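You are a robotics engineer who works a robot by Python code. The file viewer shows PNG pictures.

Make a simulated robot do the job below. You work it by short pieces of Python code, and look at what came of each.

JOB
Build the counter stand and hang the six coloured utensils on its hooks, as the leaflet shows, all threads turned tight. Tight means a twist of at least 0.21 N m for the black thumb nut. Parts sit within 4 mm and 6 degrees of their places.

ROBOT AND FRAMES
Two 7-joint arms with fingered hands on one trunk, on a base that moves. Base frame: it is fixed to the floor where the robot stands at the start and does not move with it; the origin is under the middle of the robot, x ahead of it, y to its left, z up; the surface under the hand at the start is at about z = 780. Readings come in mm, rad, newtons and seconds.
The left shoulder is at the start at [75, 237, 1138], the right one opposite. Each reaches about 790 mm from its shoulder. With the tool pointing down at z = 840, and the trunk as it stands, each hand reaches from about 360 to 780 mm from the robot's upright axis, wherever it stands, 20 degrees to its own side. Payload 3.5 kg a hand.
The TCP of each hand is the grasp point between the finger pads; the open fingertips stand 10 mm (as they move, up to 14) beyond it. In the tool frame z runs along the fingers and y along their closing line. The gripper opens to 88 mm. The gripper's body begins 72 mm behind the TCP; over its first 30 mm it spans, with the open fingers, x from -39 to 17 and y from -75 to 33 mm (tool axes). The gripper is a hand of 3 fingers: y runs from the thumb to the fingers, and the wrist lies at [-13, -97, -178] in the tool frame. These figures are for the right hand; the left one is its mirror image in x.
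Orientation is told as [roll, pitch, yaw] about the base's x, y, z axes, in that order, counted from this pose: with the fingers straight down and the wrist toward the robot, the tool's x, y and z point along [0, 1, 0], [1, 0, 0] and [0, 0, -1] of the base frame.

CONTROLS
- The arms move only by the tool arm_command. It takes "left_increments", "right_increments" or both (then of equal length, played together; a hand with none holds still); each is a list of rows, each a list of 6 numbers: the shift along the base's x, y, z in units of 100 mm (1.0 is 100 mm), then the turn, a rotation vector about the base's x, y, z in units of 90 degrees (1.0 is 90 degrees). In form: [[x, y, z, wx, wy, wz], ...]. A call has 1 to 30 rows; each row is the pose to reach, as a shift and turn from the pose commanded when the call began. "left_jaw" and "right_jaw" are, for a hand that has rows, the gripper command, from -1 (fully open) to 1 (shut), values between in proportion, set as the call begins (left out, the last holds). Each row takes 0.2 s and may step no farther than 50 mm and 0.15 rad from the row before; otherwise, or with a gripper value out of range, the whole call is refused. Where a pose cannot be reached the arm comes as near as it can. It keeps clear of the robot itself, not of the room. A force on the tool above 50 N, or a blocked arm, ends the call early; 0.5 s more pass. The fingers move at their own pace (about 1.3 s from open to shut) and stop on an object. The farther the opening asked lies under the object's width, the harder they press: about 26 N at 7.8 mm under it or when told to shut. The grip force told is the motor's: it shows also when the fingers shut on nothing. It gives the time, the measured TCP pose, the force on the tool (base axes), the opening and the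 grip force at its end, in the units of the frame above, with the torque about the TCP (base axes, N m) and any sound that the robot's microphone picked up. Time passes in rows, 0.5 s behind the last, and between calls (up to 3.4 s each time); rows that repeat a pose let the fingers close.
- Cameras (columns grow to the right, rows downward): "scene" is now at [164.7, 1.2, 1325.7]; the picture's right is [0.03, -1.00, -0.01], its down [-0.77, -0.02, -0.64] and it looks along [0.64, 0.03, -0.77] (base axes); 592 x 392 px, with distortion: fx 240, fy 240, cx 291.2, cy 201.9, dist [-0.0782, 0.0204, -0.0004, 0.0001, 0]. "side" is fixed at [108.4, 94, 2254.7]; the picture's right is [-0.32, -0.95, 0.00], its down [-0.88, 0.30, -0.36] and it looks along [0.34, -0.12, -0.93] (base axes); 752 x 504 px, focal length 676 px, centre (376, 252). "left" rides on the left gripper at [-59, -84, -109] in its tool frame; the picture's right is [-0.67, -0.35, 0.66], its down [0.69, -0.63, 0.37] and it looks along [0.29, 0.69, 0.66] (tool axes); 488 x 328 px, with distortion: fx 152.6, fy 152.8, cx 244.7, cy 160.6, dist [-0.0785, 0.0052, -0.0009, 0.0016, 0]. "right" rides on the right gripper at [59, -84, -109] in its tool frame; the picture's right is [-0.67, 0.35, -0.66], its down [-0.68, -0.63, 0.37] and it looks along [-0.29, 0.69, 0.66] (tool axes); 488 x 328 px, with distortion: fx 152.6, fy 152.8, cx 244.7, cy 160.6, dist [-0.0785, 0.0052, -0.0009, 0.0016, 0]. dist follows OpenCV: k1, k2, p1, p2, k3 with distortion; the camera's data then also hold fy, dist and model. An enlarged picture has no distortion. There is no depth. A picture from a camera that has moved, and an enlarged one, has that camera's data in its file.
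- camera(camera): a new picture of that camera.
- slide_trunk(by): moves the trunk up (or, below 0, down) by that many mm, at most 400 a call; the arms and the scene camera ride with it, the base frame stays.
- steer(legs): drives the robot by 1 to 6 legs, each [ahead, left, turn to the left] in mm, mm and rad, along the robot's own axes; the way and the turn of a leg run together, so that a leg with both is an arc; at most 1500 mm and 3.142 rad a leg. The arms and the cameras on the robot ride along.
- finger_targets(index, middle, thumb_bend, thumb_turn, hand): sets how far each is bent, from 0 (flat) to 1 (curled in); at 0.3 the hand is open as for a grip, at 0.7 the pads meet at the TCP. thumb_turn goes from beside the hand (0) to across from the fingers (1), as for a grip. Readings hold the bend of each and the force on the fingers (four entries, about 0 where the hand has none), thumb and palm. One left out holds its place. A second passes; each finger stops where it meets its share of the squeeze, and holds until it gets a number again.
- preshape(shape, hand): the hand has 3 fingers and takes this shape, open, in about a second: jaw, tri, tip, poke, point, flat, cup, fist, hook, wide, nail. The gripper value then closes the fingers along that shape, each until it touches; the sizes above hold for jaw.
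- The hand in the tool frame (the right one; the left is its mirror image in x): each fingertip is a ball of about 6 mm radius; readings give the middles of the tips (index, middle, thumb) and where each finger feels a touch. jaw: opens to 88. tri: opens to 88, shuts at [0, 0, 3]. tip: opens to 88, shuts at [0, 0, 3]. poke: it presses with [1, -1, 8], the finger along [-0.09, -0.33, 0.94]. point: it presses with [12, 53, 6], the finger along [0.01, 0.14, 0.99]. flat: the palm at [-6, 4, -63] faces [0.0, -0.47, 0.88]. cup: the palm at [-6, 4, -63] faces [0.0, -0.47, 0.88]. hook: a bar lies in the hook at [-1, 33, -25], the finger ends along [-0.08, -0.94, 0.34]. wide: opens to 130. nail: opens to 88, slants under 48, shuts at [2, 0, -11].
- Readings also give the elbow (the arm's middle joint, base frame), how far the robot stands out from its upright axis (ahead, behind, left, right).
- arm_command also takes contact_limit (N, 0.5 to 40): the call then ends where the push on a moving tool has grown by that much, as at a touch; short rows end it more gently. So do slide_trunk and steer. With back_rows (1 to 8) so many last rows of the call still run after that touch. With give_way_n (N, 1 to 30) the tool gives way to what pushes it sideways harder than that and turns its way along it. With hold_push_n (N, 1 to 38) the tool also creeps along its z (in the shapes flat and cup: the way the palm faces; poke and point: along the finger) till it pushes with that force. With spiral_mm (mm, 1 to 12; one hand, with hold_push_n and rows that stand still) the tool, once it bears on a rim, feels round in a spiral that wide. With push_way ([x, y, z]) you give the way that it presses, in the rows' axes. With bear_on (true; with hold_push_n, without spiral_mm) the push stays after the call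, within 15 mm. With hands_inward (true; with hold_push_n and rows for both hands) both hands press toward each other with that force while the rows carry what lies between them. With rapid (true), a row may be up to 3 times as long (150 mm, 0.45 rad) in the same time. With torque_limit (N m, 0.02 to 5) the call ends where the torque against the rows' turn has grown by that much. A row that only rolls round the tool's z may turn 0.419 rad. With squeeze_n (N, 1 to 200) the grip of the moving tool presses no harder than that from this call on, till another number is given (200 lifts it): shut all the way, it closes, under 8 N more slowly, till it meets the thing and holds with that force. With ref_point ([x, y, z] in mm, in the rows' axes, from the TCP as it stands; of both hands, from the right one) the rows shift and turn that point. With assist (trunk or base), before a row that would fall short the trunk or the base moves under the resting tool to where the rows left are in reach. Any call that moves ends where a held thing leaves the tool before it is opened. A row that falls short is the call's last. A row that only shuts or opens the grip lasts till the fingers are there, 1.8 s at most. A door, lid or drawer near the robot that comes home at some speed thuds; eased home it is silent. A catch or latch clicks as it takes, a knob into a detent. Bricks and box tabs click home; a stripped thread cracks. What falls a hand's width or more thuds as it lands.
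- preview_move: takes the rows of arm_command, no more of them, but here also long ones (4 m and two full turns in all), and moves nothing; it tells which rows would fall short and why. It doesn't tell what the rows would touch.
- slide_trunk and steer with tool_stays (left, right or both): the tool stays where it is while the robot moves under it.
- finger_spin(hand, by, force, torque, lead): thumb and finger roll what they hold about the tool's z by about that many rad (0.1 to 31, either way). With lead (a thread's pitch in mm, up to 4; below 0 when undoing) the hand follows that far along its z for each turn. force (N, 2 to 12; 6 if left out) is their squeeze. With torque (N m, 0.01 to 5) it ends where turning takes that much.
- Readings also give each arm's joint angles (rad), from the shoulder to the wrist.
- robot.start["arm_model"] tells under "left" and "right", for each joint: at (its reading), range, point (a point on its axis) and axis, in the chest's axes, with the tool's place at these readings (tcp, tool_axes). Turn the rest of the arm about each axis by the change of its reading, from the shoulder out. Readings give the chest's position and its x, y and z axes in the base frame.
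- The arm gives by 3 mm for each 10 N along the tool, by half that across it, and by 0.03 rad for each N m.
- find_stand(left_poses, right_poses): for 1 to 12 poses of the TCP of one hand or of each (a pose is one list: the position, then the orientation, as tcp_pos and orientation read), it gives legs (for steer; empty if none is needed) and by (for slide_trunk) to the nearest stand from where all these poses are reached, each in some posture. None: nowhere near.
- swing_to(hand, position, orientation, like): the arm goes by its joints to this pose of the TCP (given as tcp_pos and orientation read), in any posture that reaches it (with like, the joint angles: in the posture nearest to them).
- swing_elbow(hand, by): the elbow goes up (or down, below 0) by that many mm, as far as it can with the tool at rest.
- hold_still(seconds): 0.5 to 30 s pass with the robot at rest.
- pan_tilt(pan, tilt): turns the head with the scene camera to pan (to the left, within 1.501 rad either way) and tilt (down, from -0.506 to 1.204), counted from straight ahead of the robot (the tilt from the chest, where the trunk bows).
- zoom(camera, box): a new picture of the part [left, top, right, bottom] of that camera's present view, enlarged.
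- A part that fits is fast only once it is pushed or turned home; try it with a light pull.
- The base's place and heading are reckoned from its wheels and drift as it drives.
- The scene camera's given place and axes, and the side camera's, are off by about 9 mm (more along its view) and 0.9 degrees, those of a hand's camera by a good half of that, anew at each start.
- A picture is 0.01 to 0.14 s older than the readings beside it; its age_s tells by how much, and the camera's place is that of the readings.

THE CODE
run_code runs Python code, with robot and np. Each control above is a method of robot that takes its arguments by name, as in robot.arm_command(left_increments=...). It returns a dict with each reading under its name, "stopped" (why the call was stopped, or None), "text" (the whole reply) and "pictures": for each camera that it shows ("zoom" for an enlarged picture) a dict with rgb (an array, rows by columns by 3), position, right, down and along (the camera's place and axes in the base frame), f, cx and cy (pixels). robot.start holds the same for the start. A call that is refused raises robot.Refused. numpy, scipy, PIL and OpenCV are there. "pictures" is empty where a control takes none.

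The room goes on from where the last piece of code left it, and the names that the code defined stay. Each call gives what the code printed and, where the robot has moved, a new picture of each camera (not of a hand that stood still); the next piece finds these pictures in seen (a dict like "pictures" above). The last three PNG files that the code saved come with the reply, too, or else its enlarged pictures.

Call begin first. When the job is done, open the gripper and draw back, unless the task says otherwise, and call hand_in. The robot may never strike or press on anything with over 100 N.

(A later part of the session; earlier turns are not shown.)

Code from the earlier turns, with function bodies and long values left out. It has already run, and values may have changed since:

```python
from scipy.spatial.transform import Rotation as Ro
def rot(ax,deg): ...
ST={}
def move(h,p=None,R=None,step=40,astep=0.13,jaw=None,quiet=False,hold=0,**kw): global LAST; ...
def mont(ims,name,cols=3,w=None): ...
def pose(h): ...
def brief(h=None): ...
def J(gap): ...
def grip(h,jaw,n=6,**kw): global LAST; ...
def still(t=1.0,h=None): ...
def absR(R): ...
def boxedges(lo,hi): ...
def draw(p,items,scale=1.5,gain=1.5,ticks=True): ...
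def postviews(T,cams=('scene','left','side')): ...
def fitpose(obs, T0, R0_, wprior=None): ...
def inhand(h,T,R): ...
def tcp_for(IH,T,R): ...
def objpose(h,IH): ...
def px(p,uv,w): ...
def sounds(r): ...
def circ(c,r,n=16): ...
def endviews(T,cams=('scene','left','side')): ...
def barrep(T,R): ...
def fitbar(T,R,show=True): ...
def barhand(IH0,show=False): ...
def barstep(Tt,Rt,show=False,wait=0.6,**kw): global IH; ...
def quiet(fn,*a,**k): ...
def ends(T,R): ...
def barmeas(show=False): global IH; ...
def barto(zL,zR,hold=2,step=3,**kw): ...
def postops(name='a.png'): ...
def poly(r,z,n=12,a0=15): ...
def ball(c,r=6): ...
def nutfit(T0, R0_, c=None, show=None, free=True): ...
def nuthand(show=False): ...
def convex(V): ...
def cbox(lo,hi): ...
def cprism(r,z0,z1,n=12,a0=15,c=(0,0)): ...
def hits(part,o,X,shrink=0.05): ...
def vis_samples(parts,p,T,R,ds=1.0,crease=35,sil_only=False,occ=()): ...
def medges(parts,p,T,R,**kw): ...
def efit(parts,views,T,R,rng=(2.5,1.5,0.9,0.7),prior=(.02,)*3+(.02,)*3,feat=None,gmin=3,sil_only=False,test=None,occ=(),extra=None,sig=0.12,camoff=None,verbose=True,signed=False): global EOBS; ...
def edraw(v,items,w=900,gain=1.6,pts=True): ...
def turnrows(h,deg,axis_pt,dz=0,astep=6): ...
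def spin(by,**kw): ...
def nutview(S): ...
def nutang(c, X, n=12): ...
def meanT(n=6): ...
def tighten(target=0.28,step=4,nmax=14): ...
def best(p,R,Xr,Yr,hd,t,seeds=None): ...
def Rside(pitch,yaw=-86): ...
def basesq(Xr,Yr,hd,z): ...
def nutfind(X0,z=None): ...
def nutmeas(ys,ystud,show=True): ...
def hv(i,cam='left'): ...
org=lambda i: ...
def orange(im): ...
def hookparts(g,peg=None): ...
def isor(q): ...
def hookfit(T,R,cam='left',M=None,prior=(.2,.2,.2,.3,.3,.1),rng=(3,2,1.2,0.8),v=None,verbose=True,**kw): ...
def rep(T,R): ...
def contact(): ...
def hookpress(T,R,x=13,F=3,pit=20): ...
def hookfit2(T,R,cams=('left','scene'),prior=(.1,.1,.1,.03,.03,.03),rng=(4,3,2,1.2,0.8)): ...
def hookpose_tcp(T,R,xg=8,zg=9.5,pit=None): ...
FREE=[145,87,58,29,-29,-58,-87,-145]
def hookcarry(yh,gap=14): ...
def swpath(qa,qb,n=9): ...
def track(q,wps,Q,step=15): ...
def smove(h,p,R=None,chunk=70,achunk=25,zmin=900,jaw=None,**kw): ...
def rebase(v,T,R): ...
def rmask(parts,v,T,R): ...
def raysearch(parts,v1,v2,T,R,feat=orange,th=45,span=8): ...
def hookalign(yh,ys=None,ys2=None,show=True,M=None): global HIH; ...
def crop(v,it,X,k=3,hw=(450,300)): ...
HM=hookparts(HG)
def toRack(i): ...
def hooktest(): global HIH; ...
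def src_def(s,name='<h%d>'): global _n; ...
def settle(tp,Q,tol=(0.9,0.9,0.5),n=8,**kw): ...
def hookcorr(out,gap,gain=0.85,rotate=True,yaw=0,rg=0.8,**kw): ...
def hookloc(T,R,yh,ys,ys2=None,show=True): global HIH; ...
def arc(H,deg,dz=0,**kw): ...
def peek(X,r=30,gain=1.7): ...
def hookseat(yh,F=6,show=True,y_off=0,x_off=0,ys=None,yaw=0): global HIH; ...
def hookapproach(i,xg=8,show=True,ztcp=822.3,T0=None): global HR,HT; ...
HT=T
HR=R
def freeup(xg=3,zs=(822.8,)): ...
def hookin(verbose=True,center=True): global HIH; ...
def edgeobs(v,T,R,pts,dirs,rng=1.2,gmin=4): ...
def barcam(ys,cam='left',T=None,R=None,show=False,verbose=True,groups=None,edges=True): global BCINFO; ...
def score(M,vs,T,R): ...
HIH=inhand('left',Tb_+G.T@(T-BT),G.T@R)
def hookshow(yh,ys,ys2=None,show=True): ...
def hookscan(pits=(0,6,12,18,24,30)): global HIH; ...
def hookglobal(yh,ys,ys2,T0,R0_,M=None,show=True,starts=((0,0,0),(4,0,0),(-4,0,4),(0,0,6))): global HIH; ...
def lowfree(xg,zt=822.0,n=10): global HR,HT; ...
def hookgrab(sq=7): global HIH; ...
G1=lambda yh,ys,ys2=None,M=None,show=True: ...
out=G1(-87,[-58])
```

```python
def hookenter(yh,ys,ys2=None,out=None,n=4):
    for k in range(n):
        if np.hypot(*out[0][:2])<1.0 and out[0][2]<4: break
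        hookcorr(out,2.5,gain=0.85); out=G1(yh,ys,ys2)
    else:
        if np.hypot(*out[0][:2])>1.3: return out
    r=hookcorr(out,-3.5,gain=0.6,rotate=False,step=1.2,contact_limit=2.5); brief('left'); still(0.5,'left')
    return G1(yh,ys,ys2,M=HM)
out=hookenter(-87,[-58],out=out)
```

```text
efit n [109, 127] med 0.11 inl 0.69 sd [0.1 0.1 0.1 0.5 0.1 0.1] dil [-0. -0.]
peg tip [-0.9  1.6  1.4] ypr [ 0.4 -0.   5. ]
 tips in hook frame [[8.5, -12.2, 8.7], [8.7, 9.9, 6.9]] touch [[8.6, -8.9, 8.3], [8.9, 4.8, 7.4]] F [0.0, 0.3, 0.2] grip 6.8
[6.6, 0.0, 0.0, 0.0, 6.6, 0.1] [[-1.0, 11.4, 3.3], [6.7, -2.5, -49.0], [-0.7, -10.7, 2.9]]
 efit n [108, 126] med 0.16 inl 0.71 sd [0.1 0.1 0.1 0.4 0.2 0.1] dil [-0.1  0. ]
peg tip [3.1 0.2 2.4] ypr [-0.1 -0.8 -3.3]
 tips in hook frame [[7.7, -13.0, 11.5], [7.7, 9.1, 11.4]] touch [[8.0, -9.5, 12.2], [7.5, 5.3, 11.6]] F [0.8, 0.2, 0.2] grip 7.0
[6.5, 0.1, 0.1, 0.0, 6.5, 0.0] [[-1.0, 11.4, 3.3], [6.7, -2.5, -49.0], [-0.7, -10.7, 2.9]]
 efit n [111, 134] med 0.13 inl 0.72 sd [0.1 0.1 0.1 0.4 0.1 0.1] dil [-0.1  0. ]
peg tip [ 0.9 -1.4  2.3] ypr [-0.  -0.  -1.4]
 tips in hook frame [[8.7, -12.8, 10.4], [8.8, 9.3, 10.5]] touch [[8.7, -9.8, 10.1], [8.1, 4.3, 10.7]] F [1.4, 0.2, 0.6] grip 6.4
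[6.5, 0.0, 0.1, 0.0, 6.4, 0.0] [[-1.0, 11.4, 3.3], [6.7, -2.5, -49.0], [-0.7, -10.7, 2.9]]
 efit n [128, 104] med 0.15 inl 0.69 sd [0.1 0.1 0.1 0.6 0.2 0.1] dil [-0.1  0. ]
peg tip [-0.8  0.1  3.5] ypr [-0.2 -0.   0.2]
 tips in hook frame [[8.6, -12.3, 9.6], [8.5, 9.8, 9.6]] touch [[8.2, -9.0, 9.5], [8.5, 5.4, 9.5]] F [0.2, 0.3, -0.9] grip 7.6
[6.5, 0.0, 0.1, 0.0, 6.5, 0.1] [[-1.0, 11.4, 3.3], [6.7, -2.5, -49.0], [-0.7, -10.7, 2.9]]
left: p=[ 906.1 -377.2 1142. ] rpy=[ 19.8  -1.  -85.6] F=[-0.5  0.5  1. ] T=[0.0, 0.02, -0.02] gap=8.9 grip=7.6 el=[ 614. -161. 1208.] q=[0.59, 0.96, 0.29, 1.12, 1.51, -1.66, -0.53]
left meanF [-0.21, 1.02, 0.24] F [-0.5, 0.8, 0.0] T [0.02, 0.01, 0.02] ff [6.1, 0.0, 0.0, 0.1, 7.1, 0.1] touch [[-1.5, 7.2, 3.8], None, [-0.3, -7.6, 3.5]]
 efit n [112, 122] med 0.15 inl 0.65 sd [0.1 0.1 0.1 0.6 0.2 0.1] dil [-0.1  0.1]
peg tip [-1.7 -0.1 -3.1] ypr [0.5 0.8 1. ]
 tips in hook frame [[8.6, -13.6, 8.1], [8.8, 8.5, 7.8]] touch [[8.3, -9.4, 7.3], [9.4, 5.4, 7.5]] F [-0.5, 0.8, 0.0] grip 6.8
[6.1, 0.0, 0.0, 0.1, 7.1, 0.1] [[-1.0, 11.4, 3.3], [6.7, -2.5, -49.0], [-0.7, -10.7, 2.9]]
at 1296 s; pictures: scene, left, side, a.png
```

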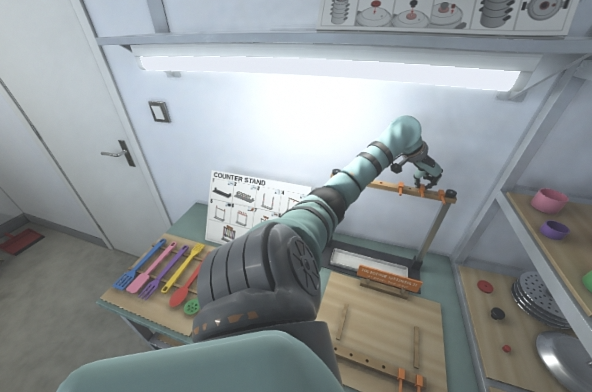

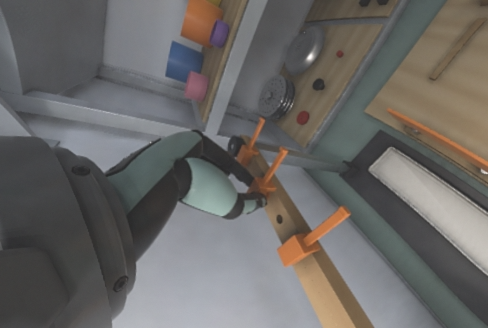

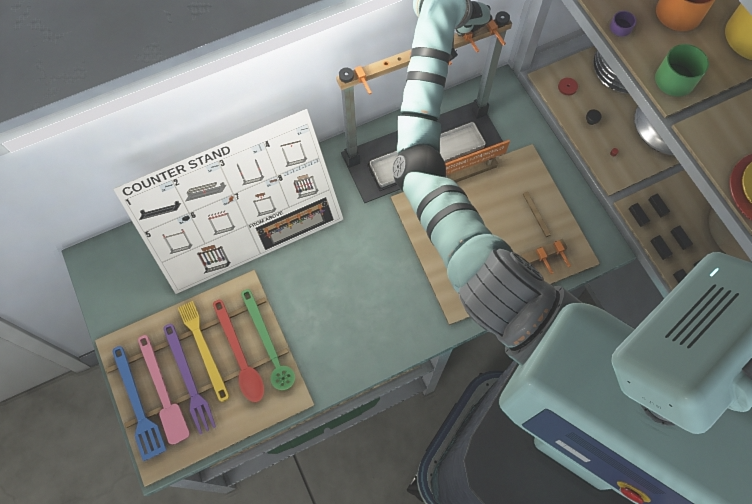

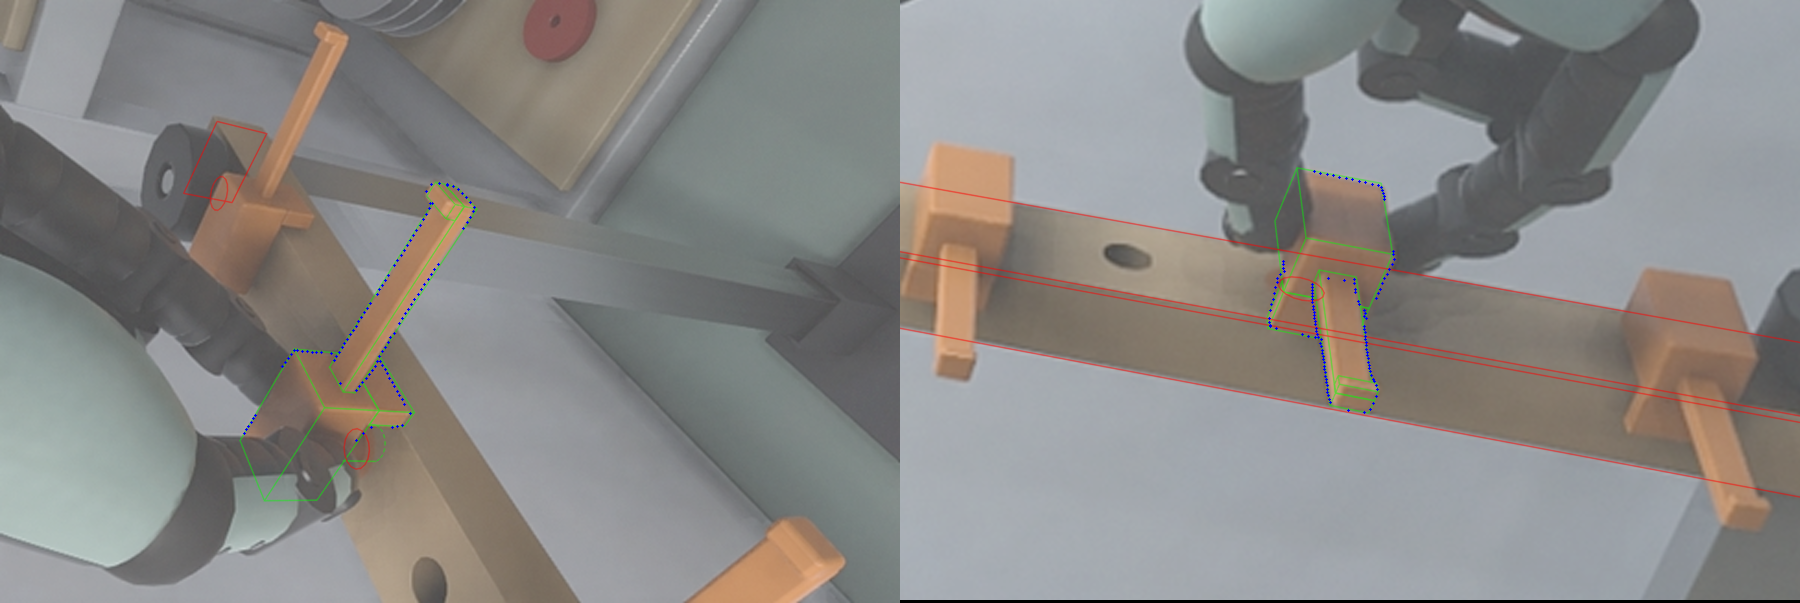

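```python
p,Q=pose('left'); r=move('left',p+[0,0.5,-4],Q,step=1.2,contact_limit=2.8); still(0.5,'left')
if not r['stopped']:
    p,_=pose('left'); r=move('left',p+[0,0,-5.5],Q,step=1.2,contact_limit=2.8); still(0.5,'left')
out=G1(-87,[-58],M=HM)
```

```text
left: p=[ 903.9 -374.7 1140.2] rpy=[ 19.9  -1.  -85.6] F=[-0.5 -0.2  0. ] T=[0.01, 0.01, 0.03] gap=8.9 grip=7.1 el=[ 611. -158. 1206.] q=[0.58, 0.95, 0.29, 1.13, 1.51, -1.65, -0.53]
left meanF [0.05, 0.11, 0.08] F [-0.1, 0.9, -0.3] T [-0.02, 0.01, 0.05] ff [6.5, 0.0, 0.1, 0.1, 6.7, 0.1] touch [[-1.2, 7.4, 3.2], None, [-1.5, -7.2, 3.2]]
left: p=[ 905.4 -374.9 1135.7] rpy=[ 19.9  -1.2 -85.7] F=[ 0.2 -1.6  1.5] T=[-0.03, -0.02, 0.01] gap=8.9 grip=6.7 el=[ 609. -157. 1203.] q=[0.57, 0.95, 0.29, 1.13, 1.51, -1.64, -0.54]
STOPPED: stopped in row 5 (left hand): the force on the tool changed by as much as was asked; the commanded pose now lies on the row's line, as far along as the tool got
left meanF [0.26, -0.45, 1.96] F [0.0, 0.2, 1.9] T [0.0, 0.01, 0.01] ff [7.0, 0.0, 0.0, 0.1, 6.5, 0.1] touch [[-1.6, 8.8, 2.3], None, [-1.3, -6.0, 3.1]]
 efit n [113, 119] med 0.14 inl 0.72 sd [0.1 0.1 0.1 0.5 0.2 0.1] dil [-0.2 -0.1]
peg tip [ -1.9   0.6 -10.1] ypr [-0.4 -0.4  1. ]
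 tips in hook frame [[10.3, -10.5, 10.1], [10.2, 11.6, 9.7]] touch [[9.3, -7.9, 10.7], [9.7, 6.9, 9.5]] F [0.0, 0.2, 1.9] grip 6.9
[7.0, 0.0, 0.0, 0.1, 6.5, 0.1] [[-1.0, 11.4, 3.3], [6.7, -2.5, -49.0], [-0.7, -10.7, 2.9]]
at 1300 s; pictures: scene, left, side, a.png
```

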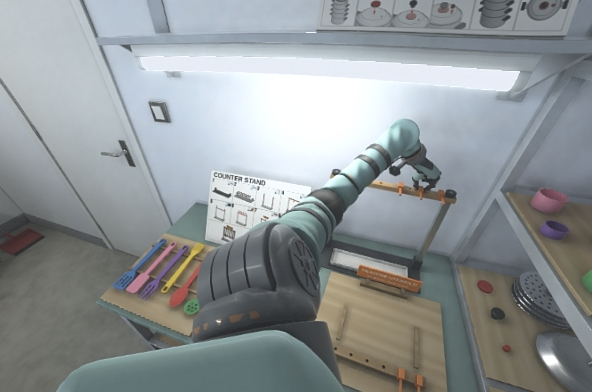

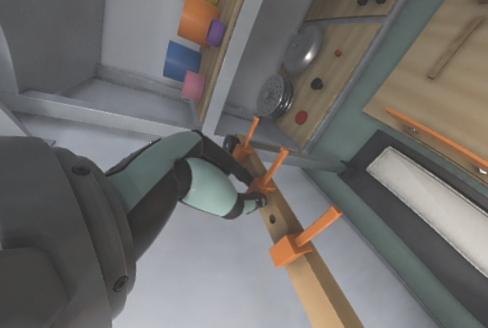

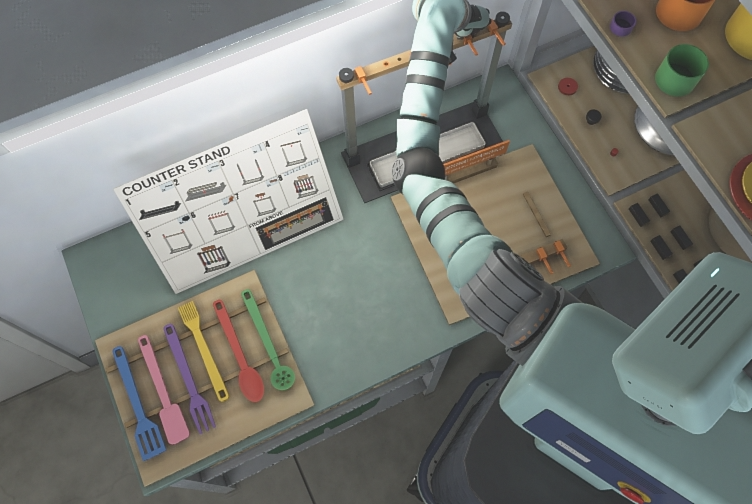

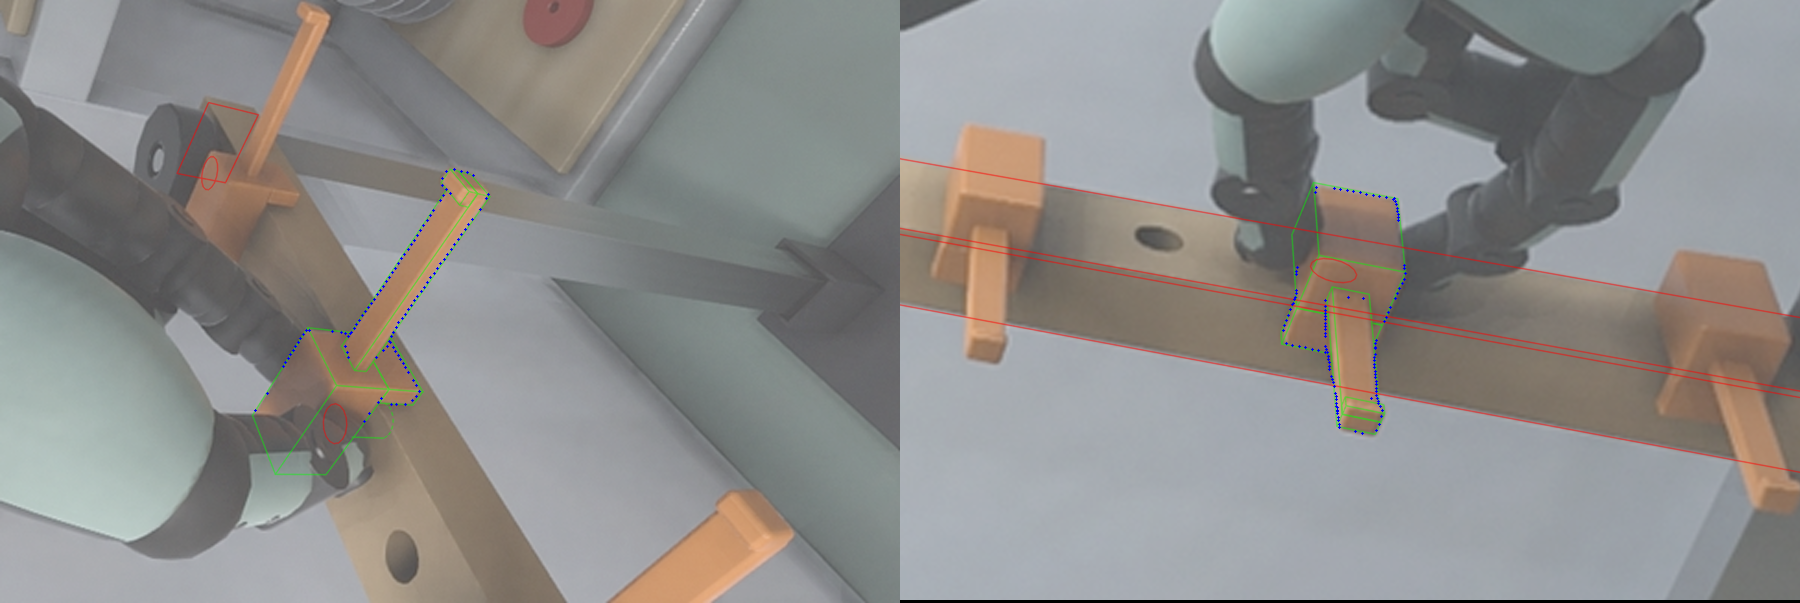

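```python
grip('left',J(24),n=6); FREE.remove(-87)
out=hookseat(-87,ys=[-58])
```

```text
left: p=[ 905.5 -373.7 1135. ] rpy=[ 19.9  -0.9 -85.7] F=[-0.4  0.2  0.8] T=[0.02, -0.04, 0.0] gap=26.2 grip=0.0 el=[ 609. -157. 1203.] q=[0.57, 0.95, 0.29, 1.13, 1.51, -1.64, -0.54]
   tips [[-0.3, 17.7, 3.2], [7.9, -2.8, -40.2], [0.0, -19.2, 2.2]] ff [0.0, 0.1, 0.0, 0.0, 0.8, 0.1] [('left_touch', [None, None, [-2.8, -21.4, 10.1]])]
left: p=[ 905.8 -374.8 1153.5] rpy=[ 20.1  -0.5 -85.8] F=[ 0.2  0.3 -0.1] T=[0.02, -0.01, 0.01] gap=3.0 grip=0.0 el=[ 612. -157. 1214.] q=[0.61, 0.98, 0.28, 1.13, 1.52, -1.68, -0.5]
   tips [[-0.7, 6.9, 4.8], [7.9, -3.0, -39.6], [0.5, -8.5, 2.3]] ff [0.1, 0.0, 0.0, 0.1, 0.0, 0.0] []
pressed: cap over bar 15.6 [-0.6, 0.9, 2.6] True [1.2, 0.0, 0.0, 0.1, 1.5, 0.1]
 efit n [148, 157] med 0.08 inl 0.82 sd [0.1 0.  0.1 0.4 0.2 0.1] dil [-0.2 -0. ]
peg tip - hole [ -1.4  -0.1 -10.4] (hand cam alone [-1.7  1.  -9.3] 0.5 ) hook rot [-0.5 -0.7 -0.5] bar [ 0.9  1.  -0.4] [ 4.9 -1.  -1.8] F [0.1, -0.1, -0.4] grip 0.0
at 1312 s; pictures: scene, left, side, a.png
```

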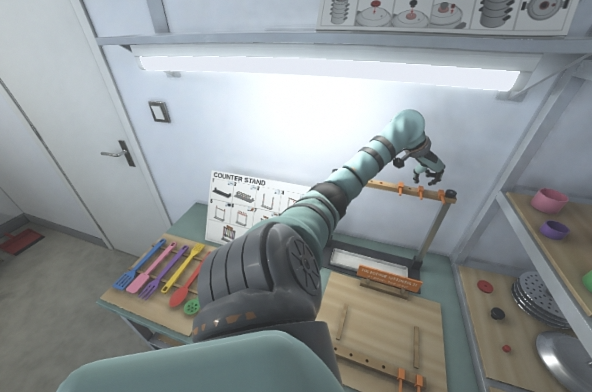

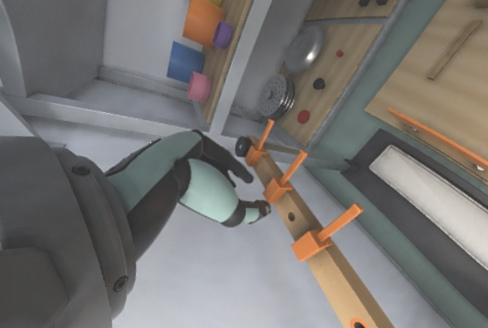

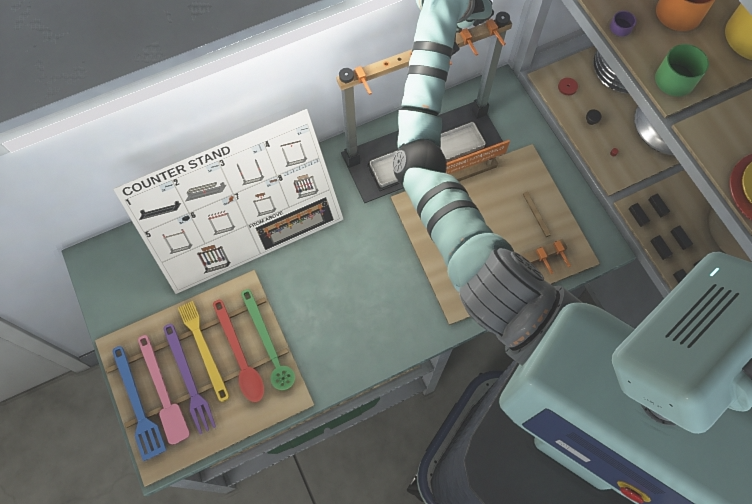

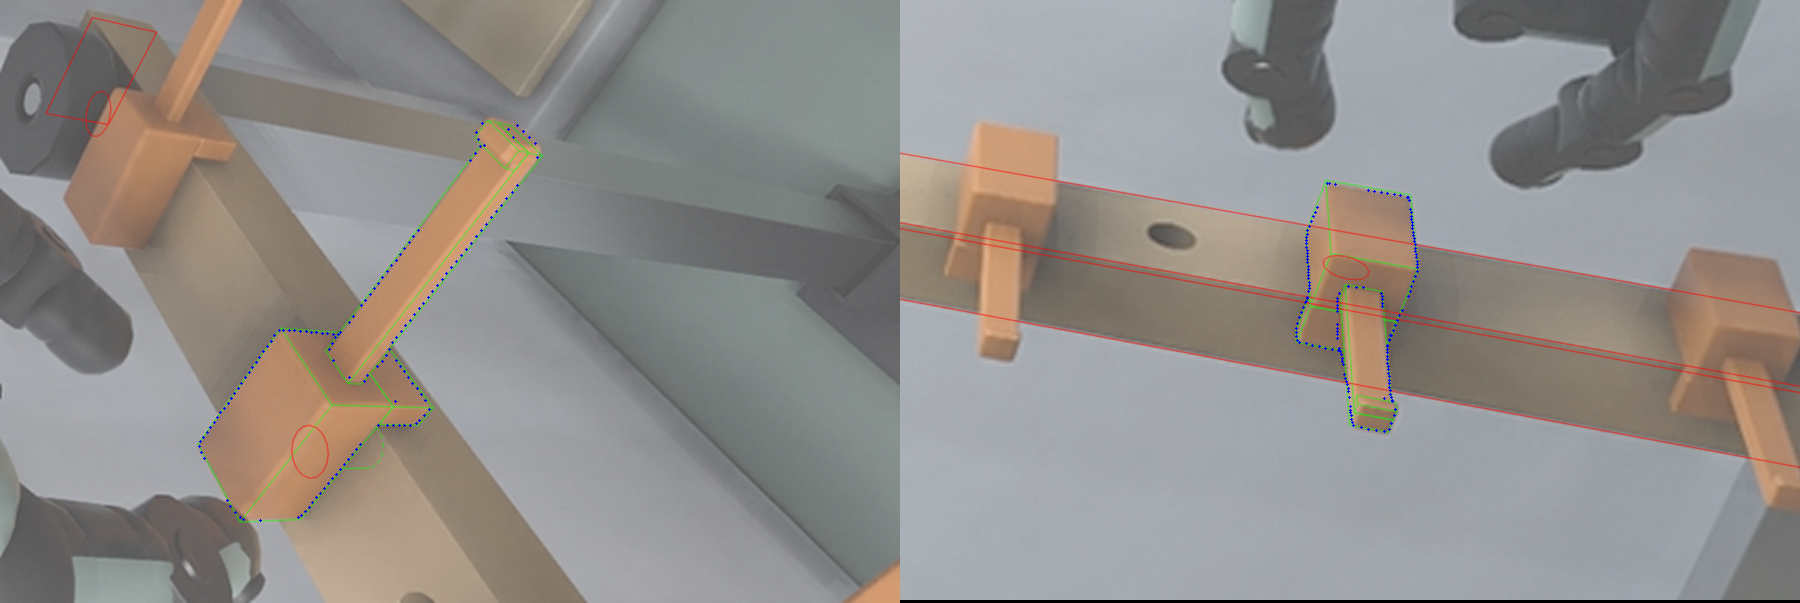

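```python
print(toRack(4)); brief('left')
hookapproach(4,xg=5,ztcp=823.3); print(ST['left_finger forces'])
```

```text
True
left: p=[ 569.8 -452.8  930.7] rpy=[ 21.9  -2.5 -87.1] F=[ 0.3  0.5 -0.3] T=[0.0, -0.02, -0.02] gap=25.1 grip=0.0 el=[ 399.  -97. 1036.] q=[-0.13, 0.36, -0.13, 2.09, 0.63, -1.31, -0.07]
left: p=[ 505.2 -437.9  841. ] rpy=[ 22.1  -2.6 -86.9] F=[-0.1 -0.1  0.3] T=[-0.02, 0.0, 0.05] gap=25.1 grip=0.1 el=[ 333.  -73. 1034.] q=[-0.29, 0.24, -0.28, 1.94, 0.3, -0.95, -0.15]
 efit n [150] med 0.06 inl 0.93 sd [0.3 0.3 0.3 0.6 0.5 0.4] dil [0.]
[ 502.3 -441.3  808. ] [-0.1 -2.9  4.9]
contact in hook frame [ 5.3 -2.9 18.3] [ 5.1 -2.8 18.2] tcp z 828.9
contact in hook frame [ 7.8 -0.5 12.3] [ 7.5  0.5 11.9] tcp z 822.3
contact in hook frame [ 2.   1.4 10.4] [ 2.9  0.7 12. ] tcp z 822.9
contact in hook frame [ 4.4 -0.9 11.3] [ 4.3 -0.9 12.1] tcp z 823.2
left: p=[ 505.5 -441.4  823.2] rpy=[ 21.7  -2.9 -85. ] F=[0.  0.2 0.5] T=[-0.01, 0.03, -0.03] gap=25.1 grip=0.1 el=[ 337.  -78. 1029.] q=[-0.28, 0.23, -0.29, 1.87, 0.23, -0.89, -0.11]
mean origin [ 502.2 -441.   808.4]
[0.0, 0.0, 0.1, 0.1, 0.0, 0.0]
at 1326 s; pictures: scene, left, side, a.png
```

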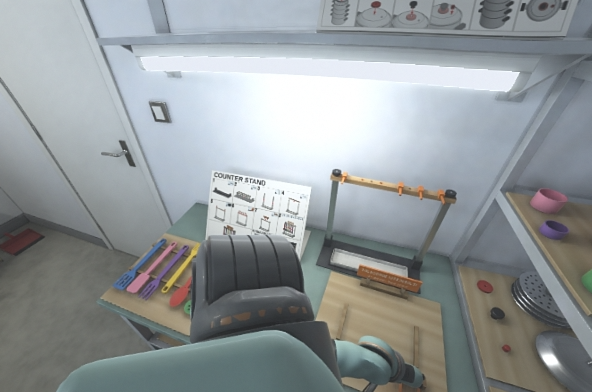

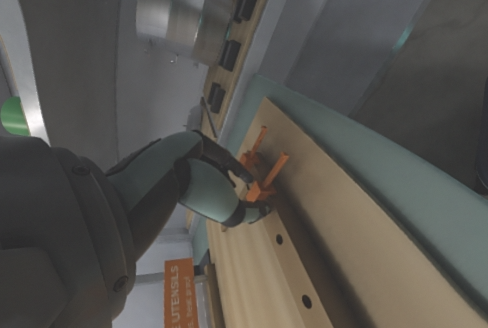

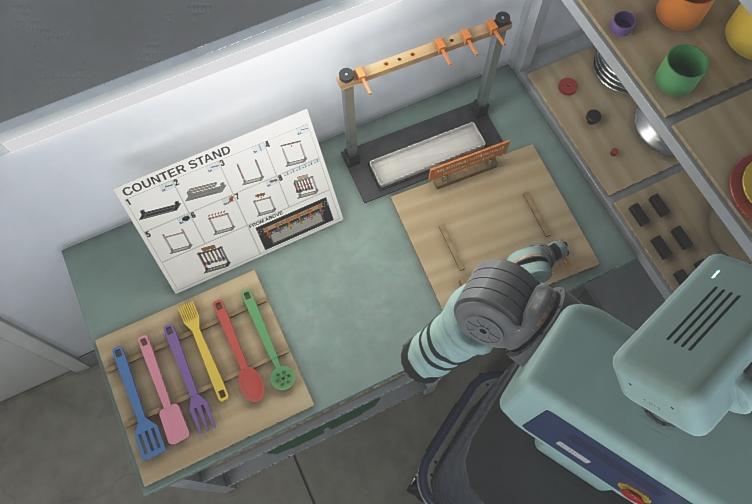

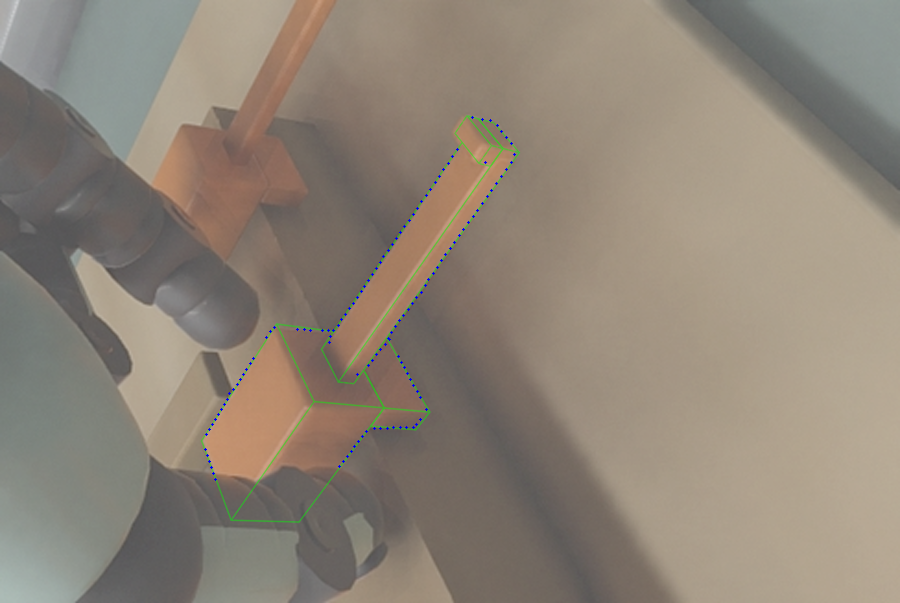

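```python
hookgrab()
```

```text
left: p=[ 505.9 -441.4  823.3] rpy=[ 21.7  -2.9 -85. ] F=[-1.2 -0.3 -0.3] T=[-0.01, -0.03, -0.02] gap=9.7 grip=7.3 el=[ 337.  -77. 1030.] q=[-0.28, 0.23, -0.29, 1.87, 0.23, -0.89, -0.11]
   tips [[-2.1, 9.0, 2.6], [7.0, -3.2, -49.5], [-0.2, -12.6, 3.2]] ff [6.5, 0.1, 0.1, 0.0, 6.7, 0.0] [('left_touch', [[-0.9, 6.6, 3.0], None, [-1.5, -7.2, 2.8]])]
 efit n [105] med 0.08 inl 0.92 sd [0.7 0.6 0.7 0.8 0.5 0.5] dil [-0.1]
[ 499.8 -439.8  810.8] [-0.5 -1.6  1.9]
 tips in hook frame [[5.8, -11.1, 9.5], [6.6, 10.5, 8.7]] touch [[6.9, -8.7, 9.4], [5.5, 5.1, 8.8]] F [-1.2, -0.3, -0.3] grip 7.3
left: p=[ 507.1 -441.4  828.4] rpy=[ 21.7  -2.9 -85. ] F=[-1.  -0.9 -0.5] T=[-0.03, 0.01, 0.01] gap=9.5 grip=7.2 el=[ 337.  -77. 1030.] q=[-0.28, 0.24, -0.29, 1.89, 0.24, -0.91, -0.11]
 efit n [110] med 0.08 inl 0.91 sd [0.6 0.5 0.6 0.7 0.5 0.5] dil [-0.1]
[ 500.7 -440.1  817.5] [-1.  -0.5  3.9]
 tips in hook frame [[7.9, -12.1, 8.3], [5.8, 10.0, 8.9]] touch [[7.8, -8.5, 7.8], [6.2, 5.4, 7.1]] F [-1.0, -0.9, -0.5] grip 7.2
at 1330 s; pictures: scene, left, side, a.png
```

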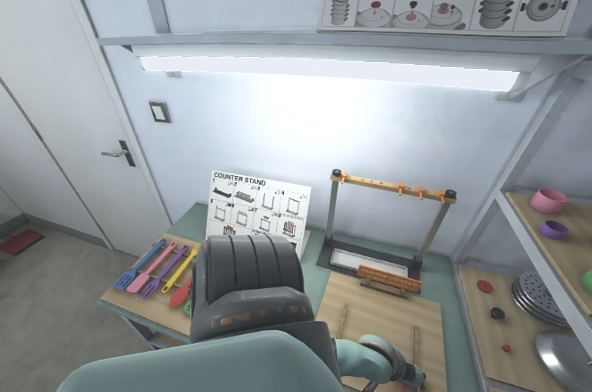

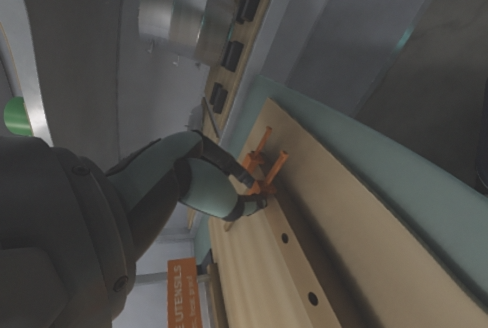

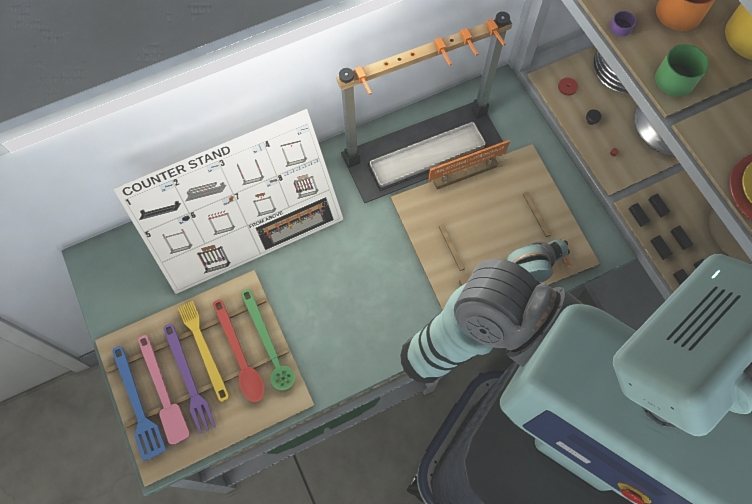

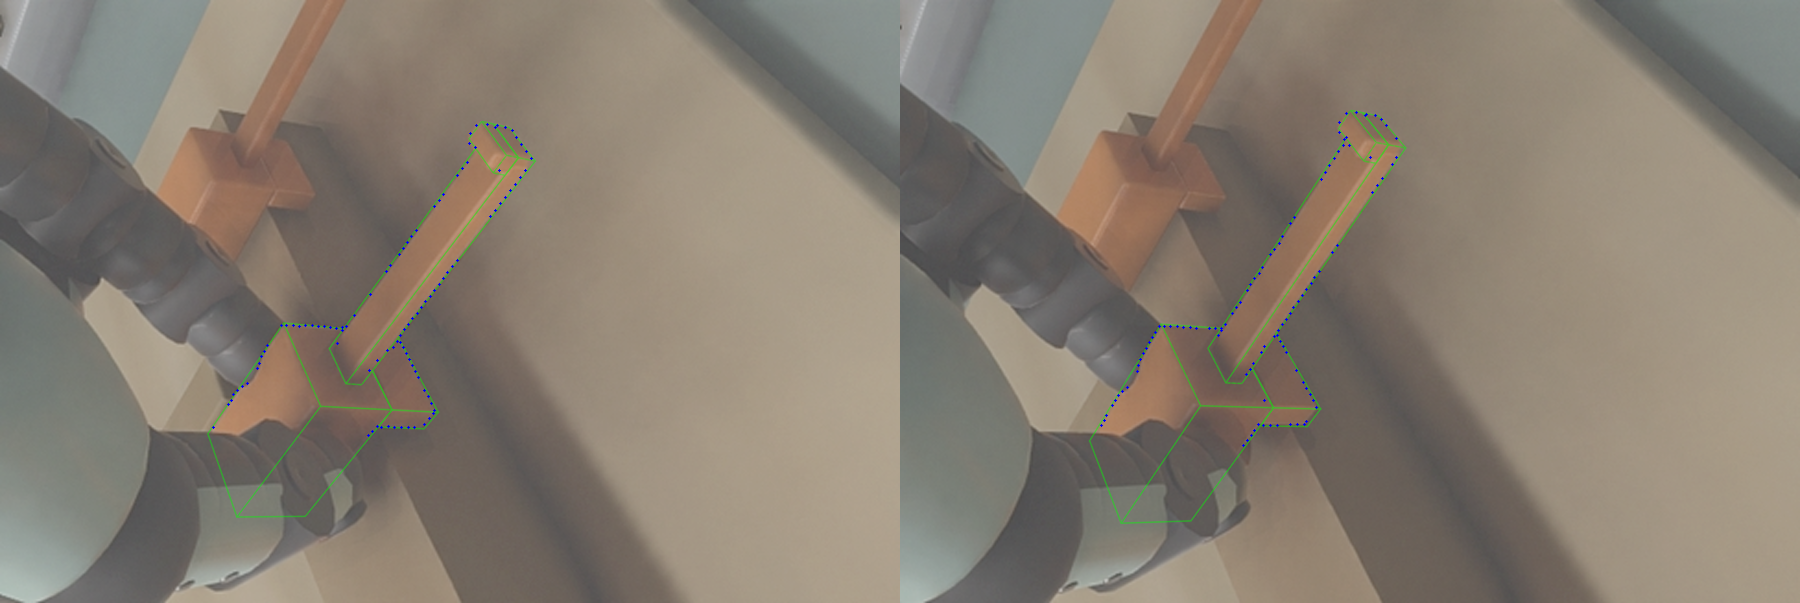

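```python
print(hookcarry(87,gap=15)); brief('left')
barcam([87,58,29])
out=hookglobal(87,[87,58,29],[87,58,29],*objpose('left',HIH),starts=((0,0,0),(3,0,-3)))
```

```text
efit n [95] med 0.08 inl 0.93 sd [0.6 0.5 0.6 0.8 0.6 0.6] dil [-0.1]
 tips in hook frame [[5.6, -11.7, 12.0], [5.0, 10.5, 13.3]] touch [[4.3, -8.4, 11.9], [5.7, 6.5, 11.8]] F [-0.3, 1.0, 0.2] grip 6.9
 efit n [126] med 0.09 inl 0.89 sd [0.5 0.5 0.6 0.8 0.6 0.6] dil [-0.1]
 tips in hook frame [[6.8, -11.9, 10.6], [7.6, 10.7, 12.3]] touch [[6.9, -7.5, 11.9], [7.9, 6.4, 12.5]] F [0.8, 0.0, 0.0] grip 6.7
left: p=[ 891.6 -202.  1165.7] rpy=[ 19.8  -1.7 -90.1] F=[-0.1 -0.1 -0.3] T=[0.01, 0.0, 0.01] gap=9.2 grip=6.9 el=[ 590.  -77. 1200.] q=[0.29, 1.05, 0.77, 1.2, 1.83, -2.05, -0.62]
True
left: p=[ 891.6 -202.  1165.7] rpy=[ 19.8  -1.7 -90.1] F=[-0.1 -0.1 -0.3] T=[0.01, 0.0, 0.01] gap=9.2 grip=6.9 el=[ 590.  -77. 1200.] q=[0.29, 1.05, 0.77, 1.2, 1.83, -2.05, -0.62]
barcam left [np.float64(87.0), np.float64(29.0)] edges 93 rms 0.22 dT [ 2.4  0.8 -1.5] drot [-0.3 -0.1  0. ]
 efit n [118, 117] med 0.12 inl 0.81 sd [0.1 0.  0.1 0.3 0.1 0.1] dil [-0.2 -0.2]
peg tip [-1.5  0.5 17. ] ypr [-3.3  1.8  2.1]
 tips in hook frame [[5.7, -9.8, 13.5], [7.3, 10.6, 13.8]] touch [[6.1, -6.8, 14.1], [6.6, 7.4, 13.4]] F [-0.1, -0.1, -0.3] grip 6.9
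[6.5, 0.0, 0.1, 0.0, 6.4, 0.1] [[-0.8, 8.9, 3.6], [6.7, -1.9, -50.0], [1.0, -11.5, 2.6]]
at 1346 s; pictures: scene, left, side, a.png
```

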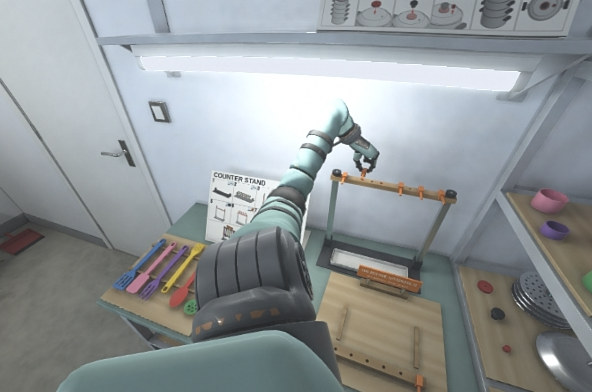

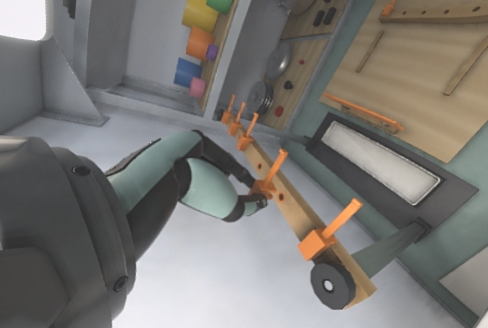

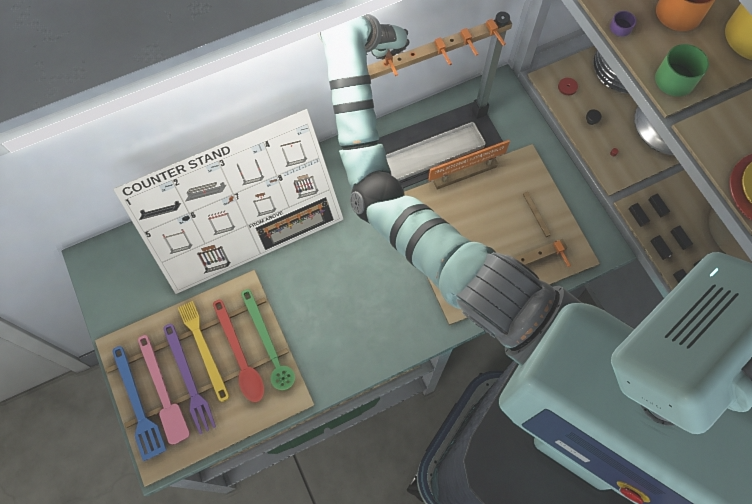

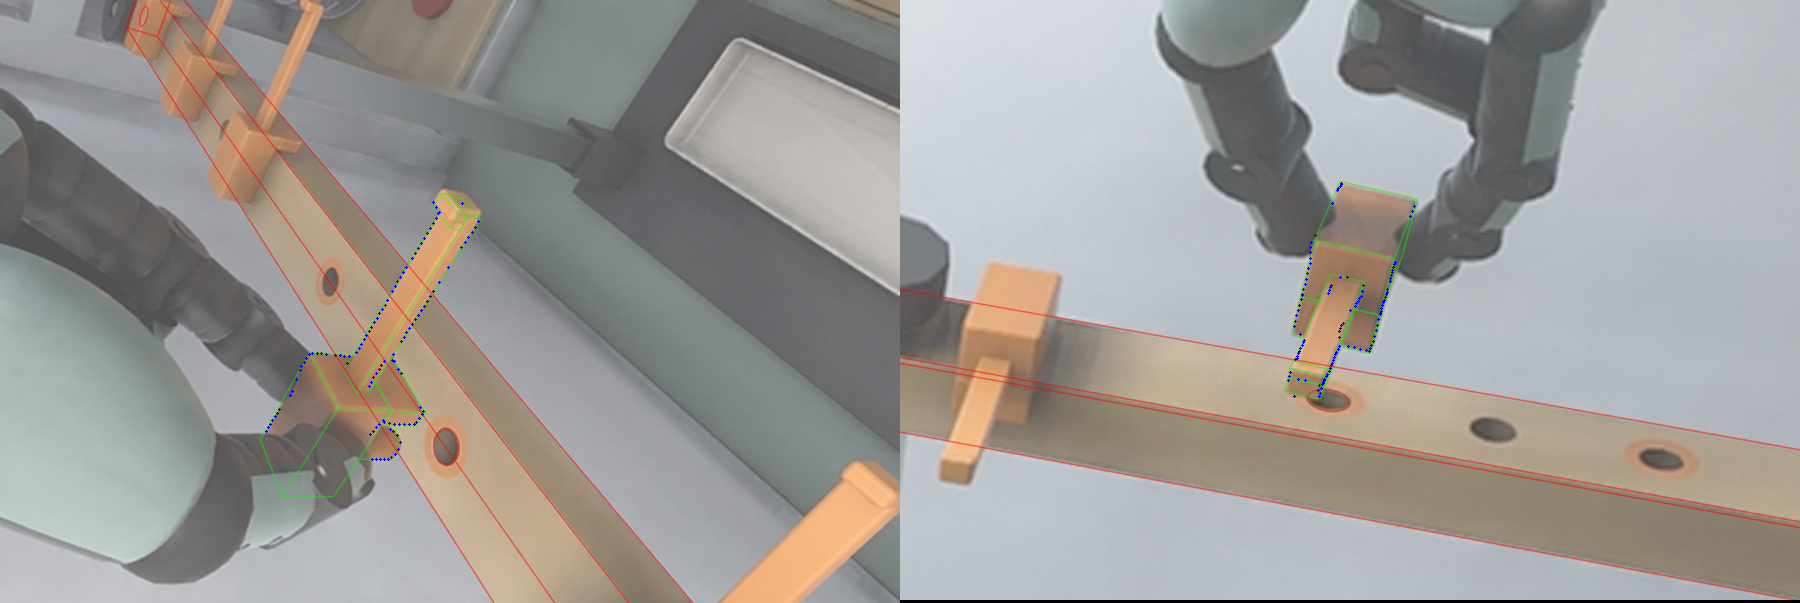

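```python
hookcorr(out,7,gain=1,rg=0.9); out=G1(87,[87,29],[58,29],show=False)
hookcorr(out,2.5); barcam([29]); out=G1(87,[29],[58,29]); brief('left')
```

```text
efit n [103, 115] med 0.12 inl 0.73 sd [0.1 0.  0.1 0.3 0.1 0.1] dil [-0.2 -0.2]
peg tip [ 0.6 -2.4  8.2] ypr [-2.9 -0.4 -2.2]
 tips in hook frame [[7.2, -10.8, 10.9], [6.6, 10.4, 11.0]] touch [[7.8, -7.3, 11.2], [7.3, 5.7, 11.6]] F [0.2, 0.3, -0.4] grip 7.5
[6.9, 0.0, 0.0, 0.1, 7.0, 0.1] [[-0.8, 8.9, 3.6], [6.7, -1.9, -50.0], [-0.6, -12.3, 3.1]]
barcam left [np.float64(29.0)] edges 63 rms 0.15 dT [ 1.9  0.5 -2.1] drot [-0.  -0.1  0.2]
 efit n [113, 157] med 0.07 inl 0.78 sd [0.1 0.  0.1 0.3 0.1 0.1] dil [-0.1 -0.1]
peg tip [ 0.4 -0.3  2.1] ypr [-0.1 -0.3 -0.2]
 tips in hook frame [[5.9, -9.1, 12.1], [5.4, 12.1, 12.0]] touch [[6.3, -6.0, 12.4], [6.1, 7.8, 12.2]] F [0.2, -0.4, 0.0] grip 7.5
[7.0, 0.0, 0.1, 0.0, 7.0, 0.0] [[-0.8, 8.9, 3.6], [6.7, -1.9, -50.0], [-0.6, -12.3, 3.1]]
left: p=[ 891.8 -201.9 1149.4] rpy=[ 20.9  -1.9 -84.6] F=[ 0.2 -0.4  0. ] T=[0.04, -0.02, 0.02] gap=8.7 grip=7.5 el=[ 581.  -74. 1182.] q=[0.24, 0.98, 0.79, 1.29, 1.71, -1.96, -0.59]
at 1348 s; pictures: scene, left, side, a.png
```

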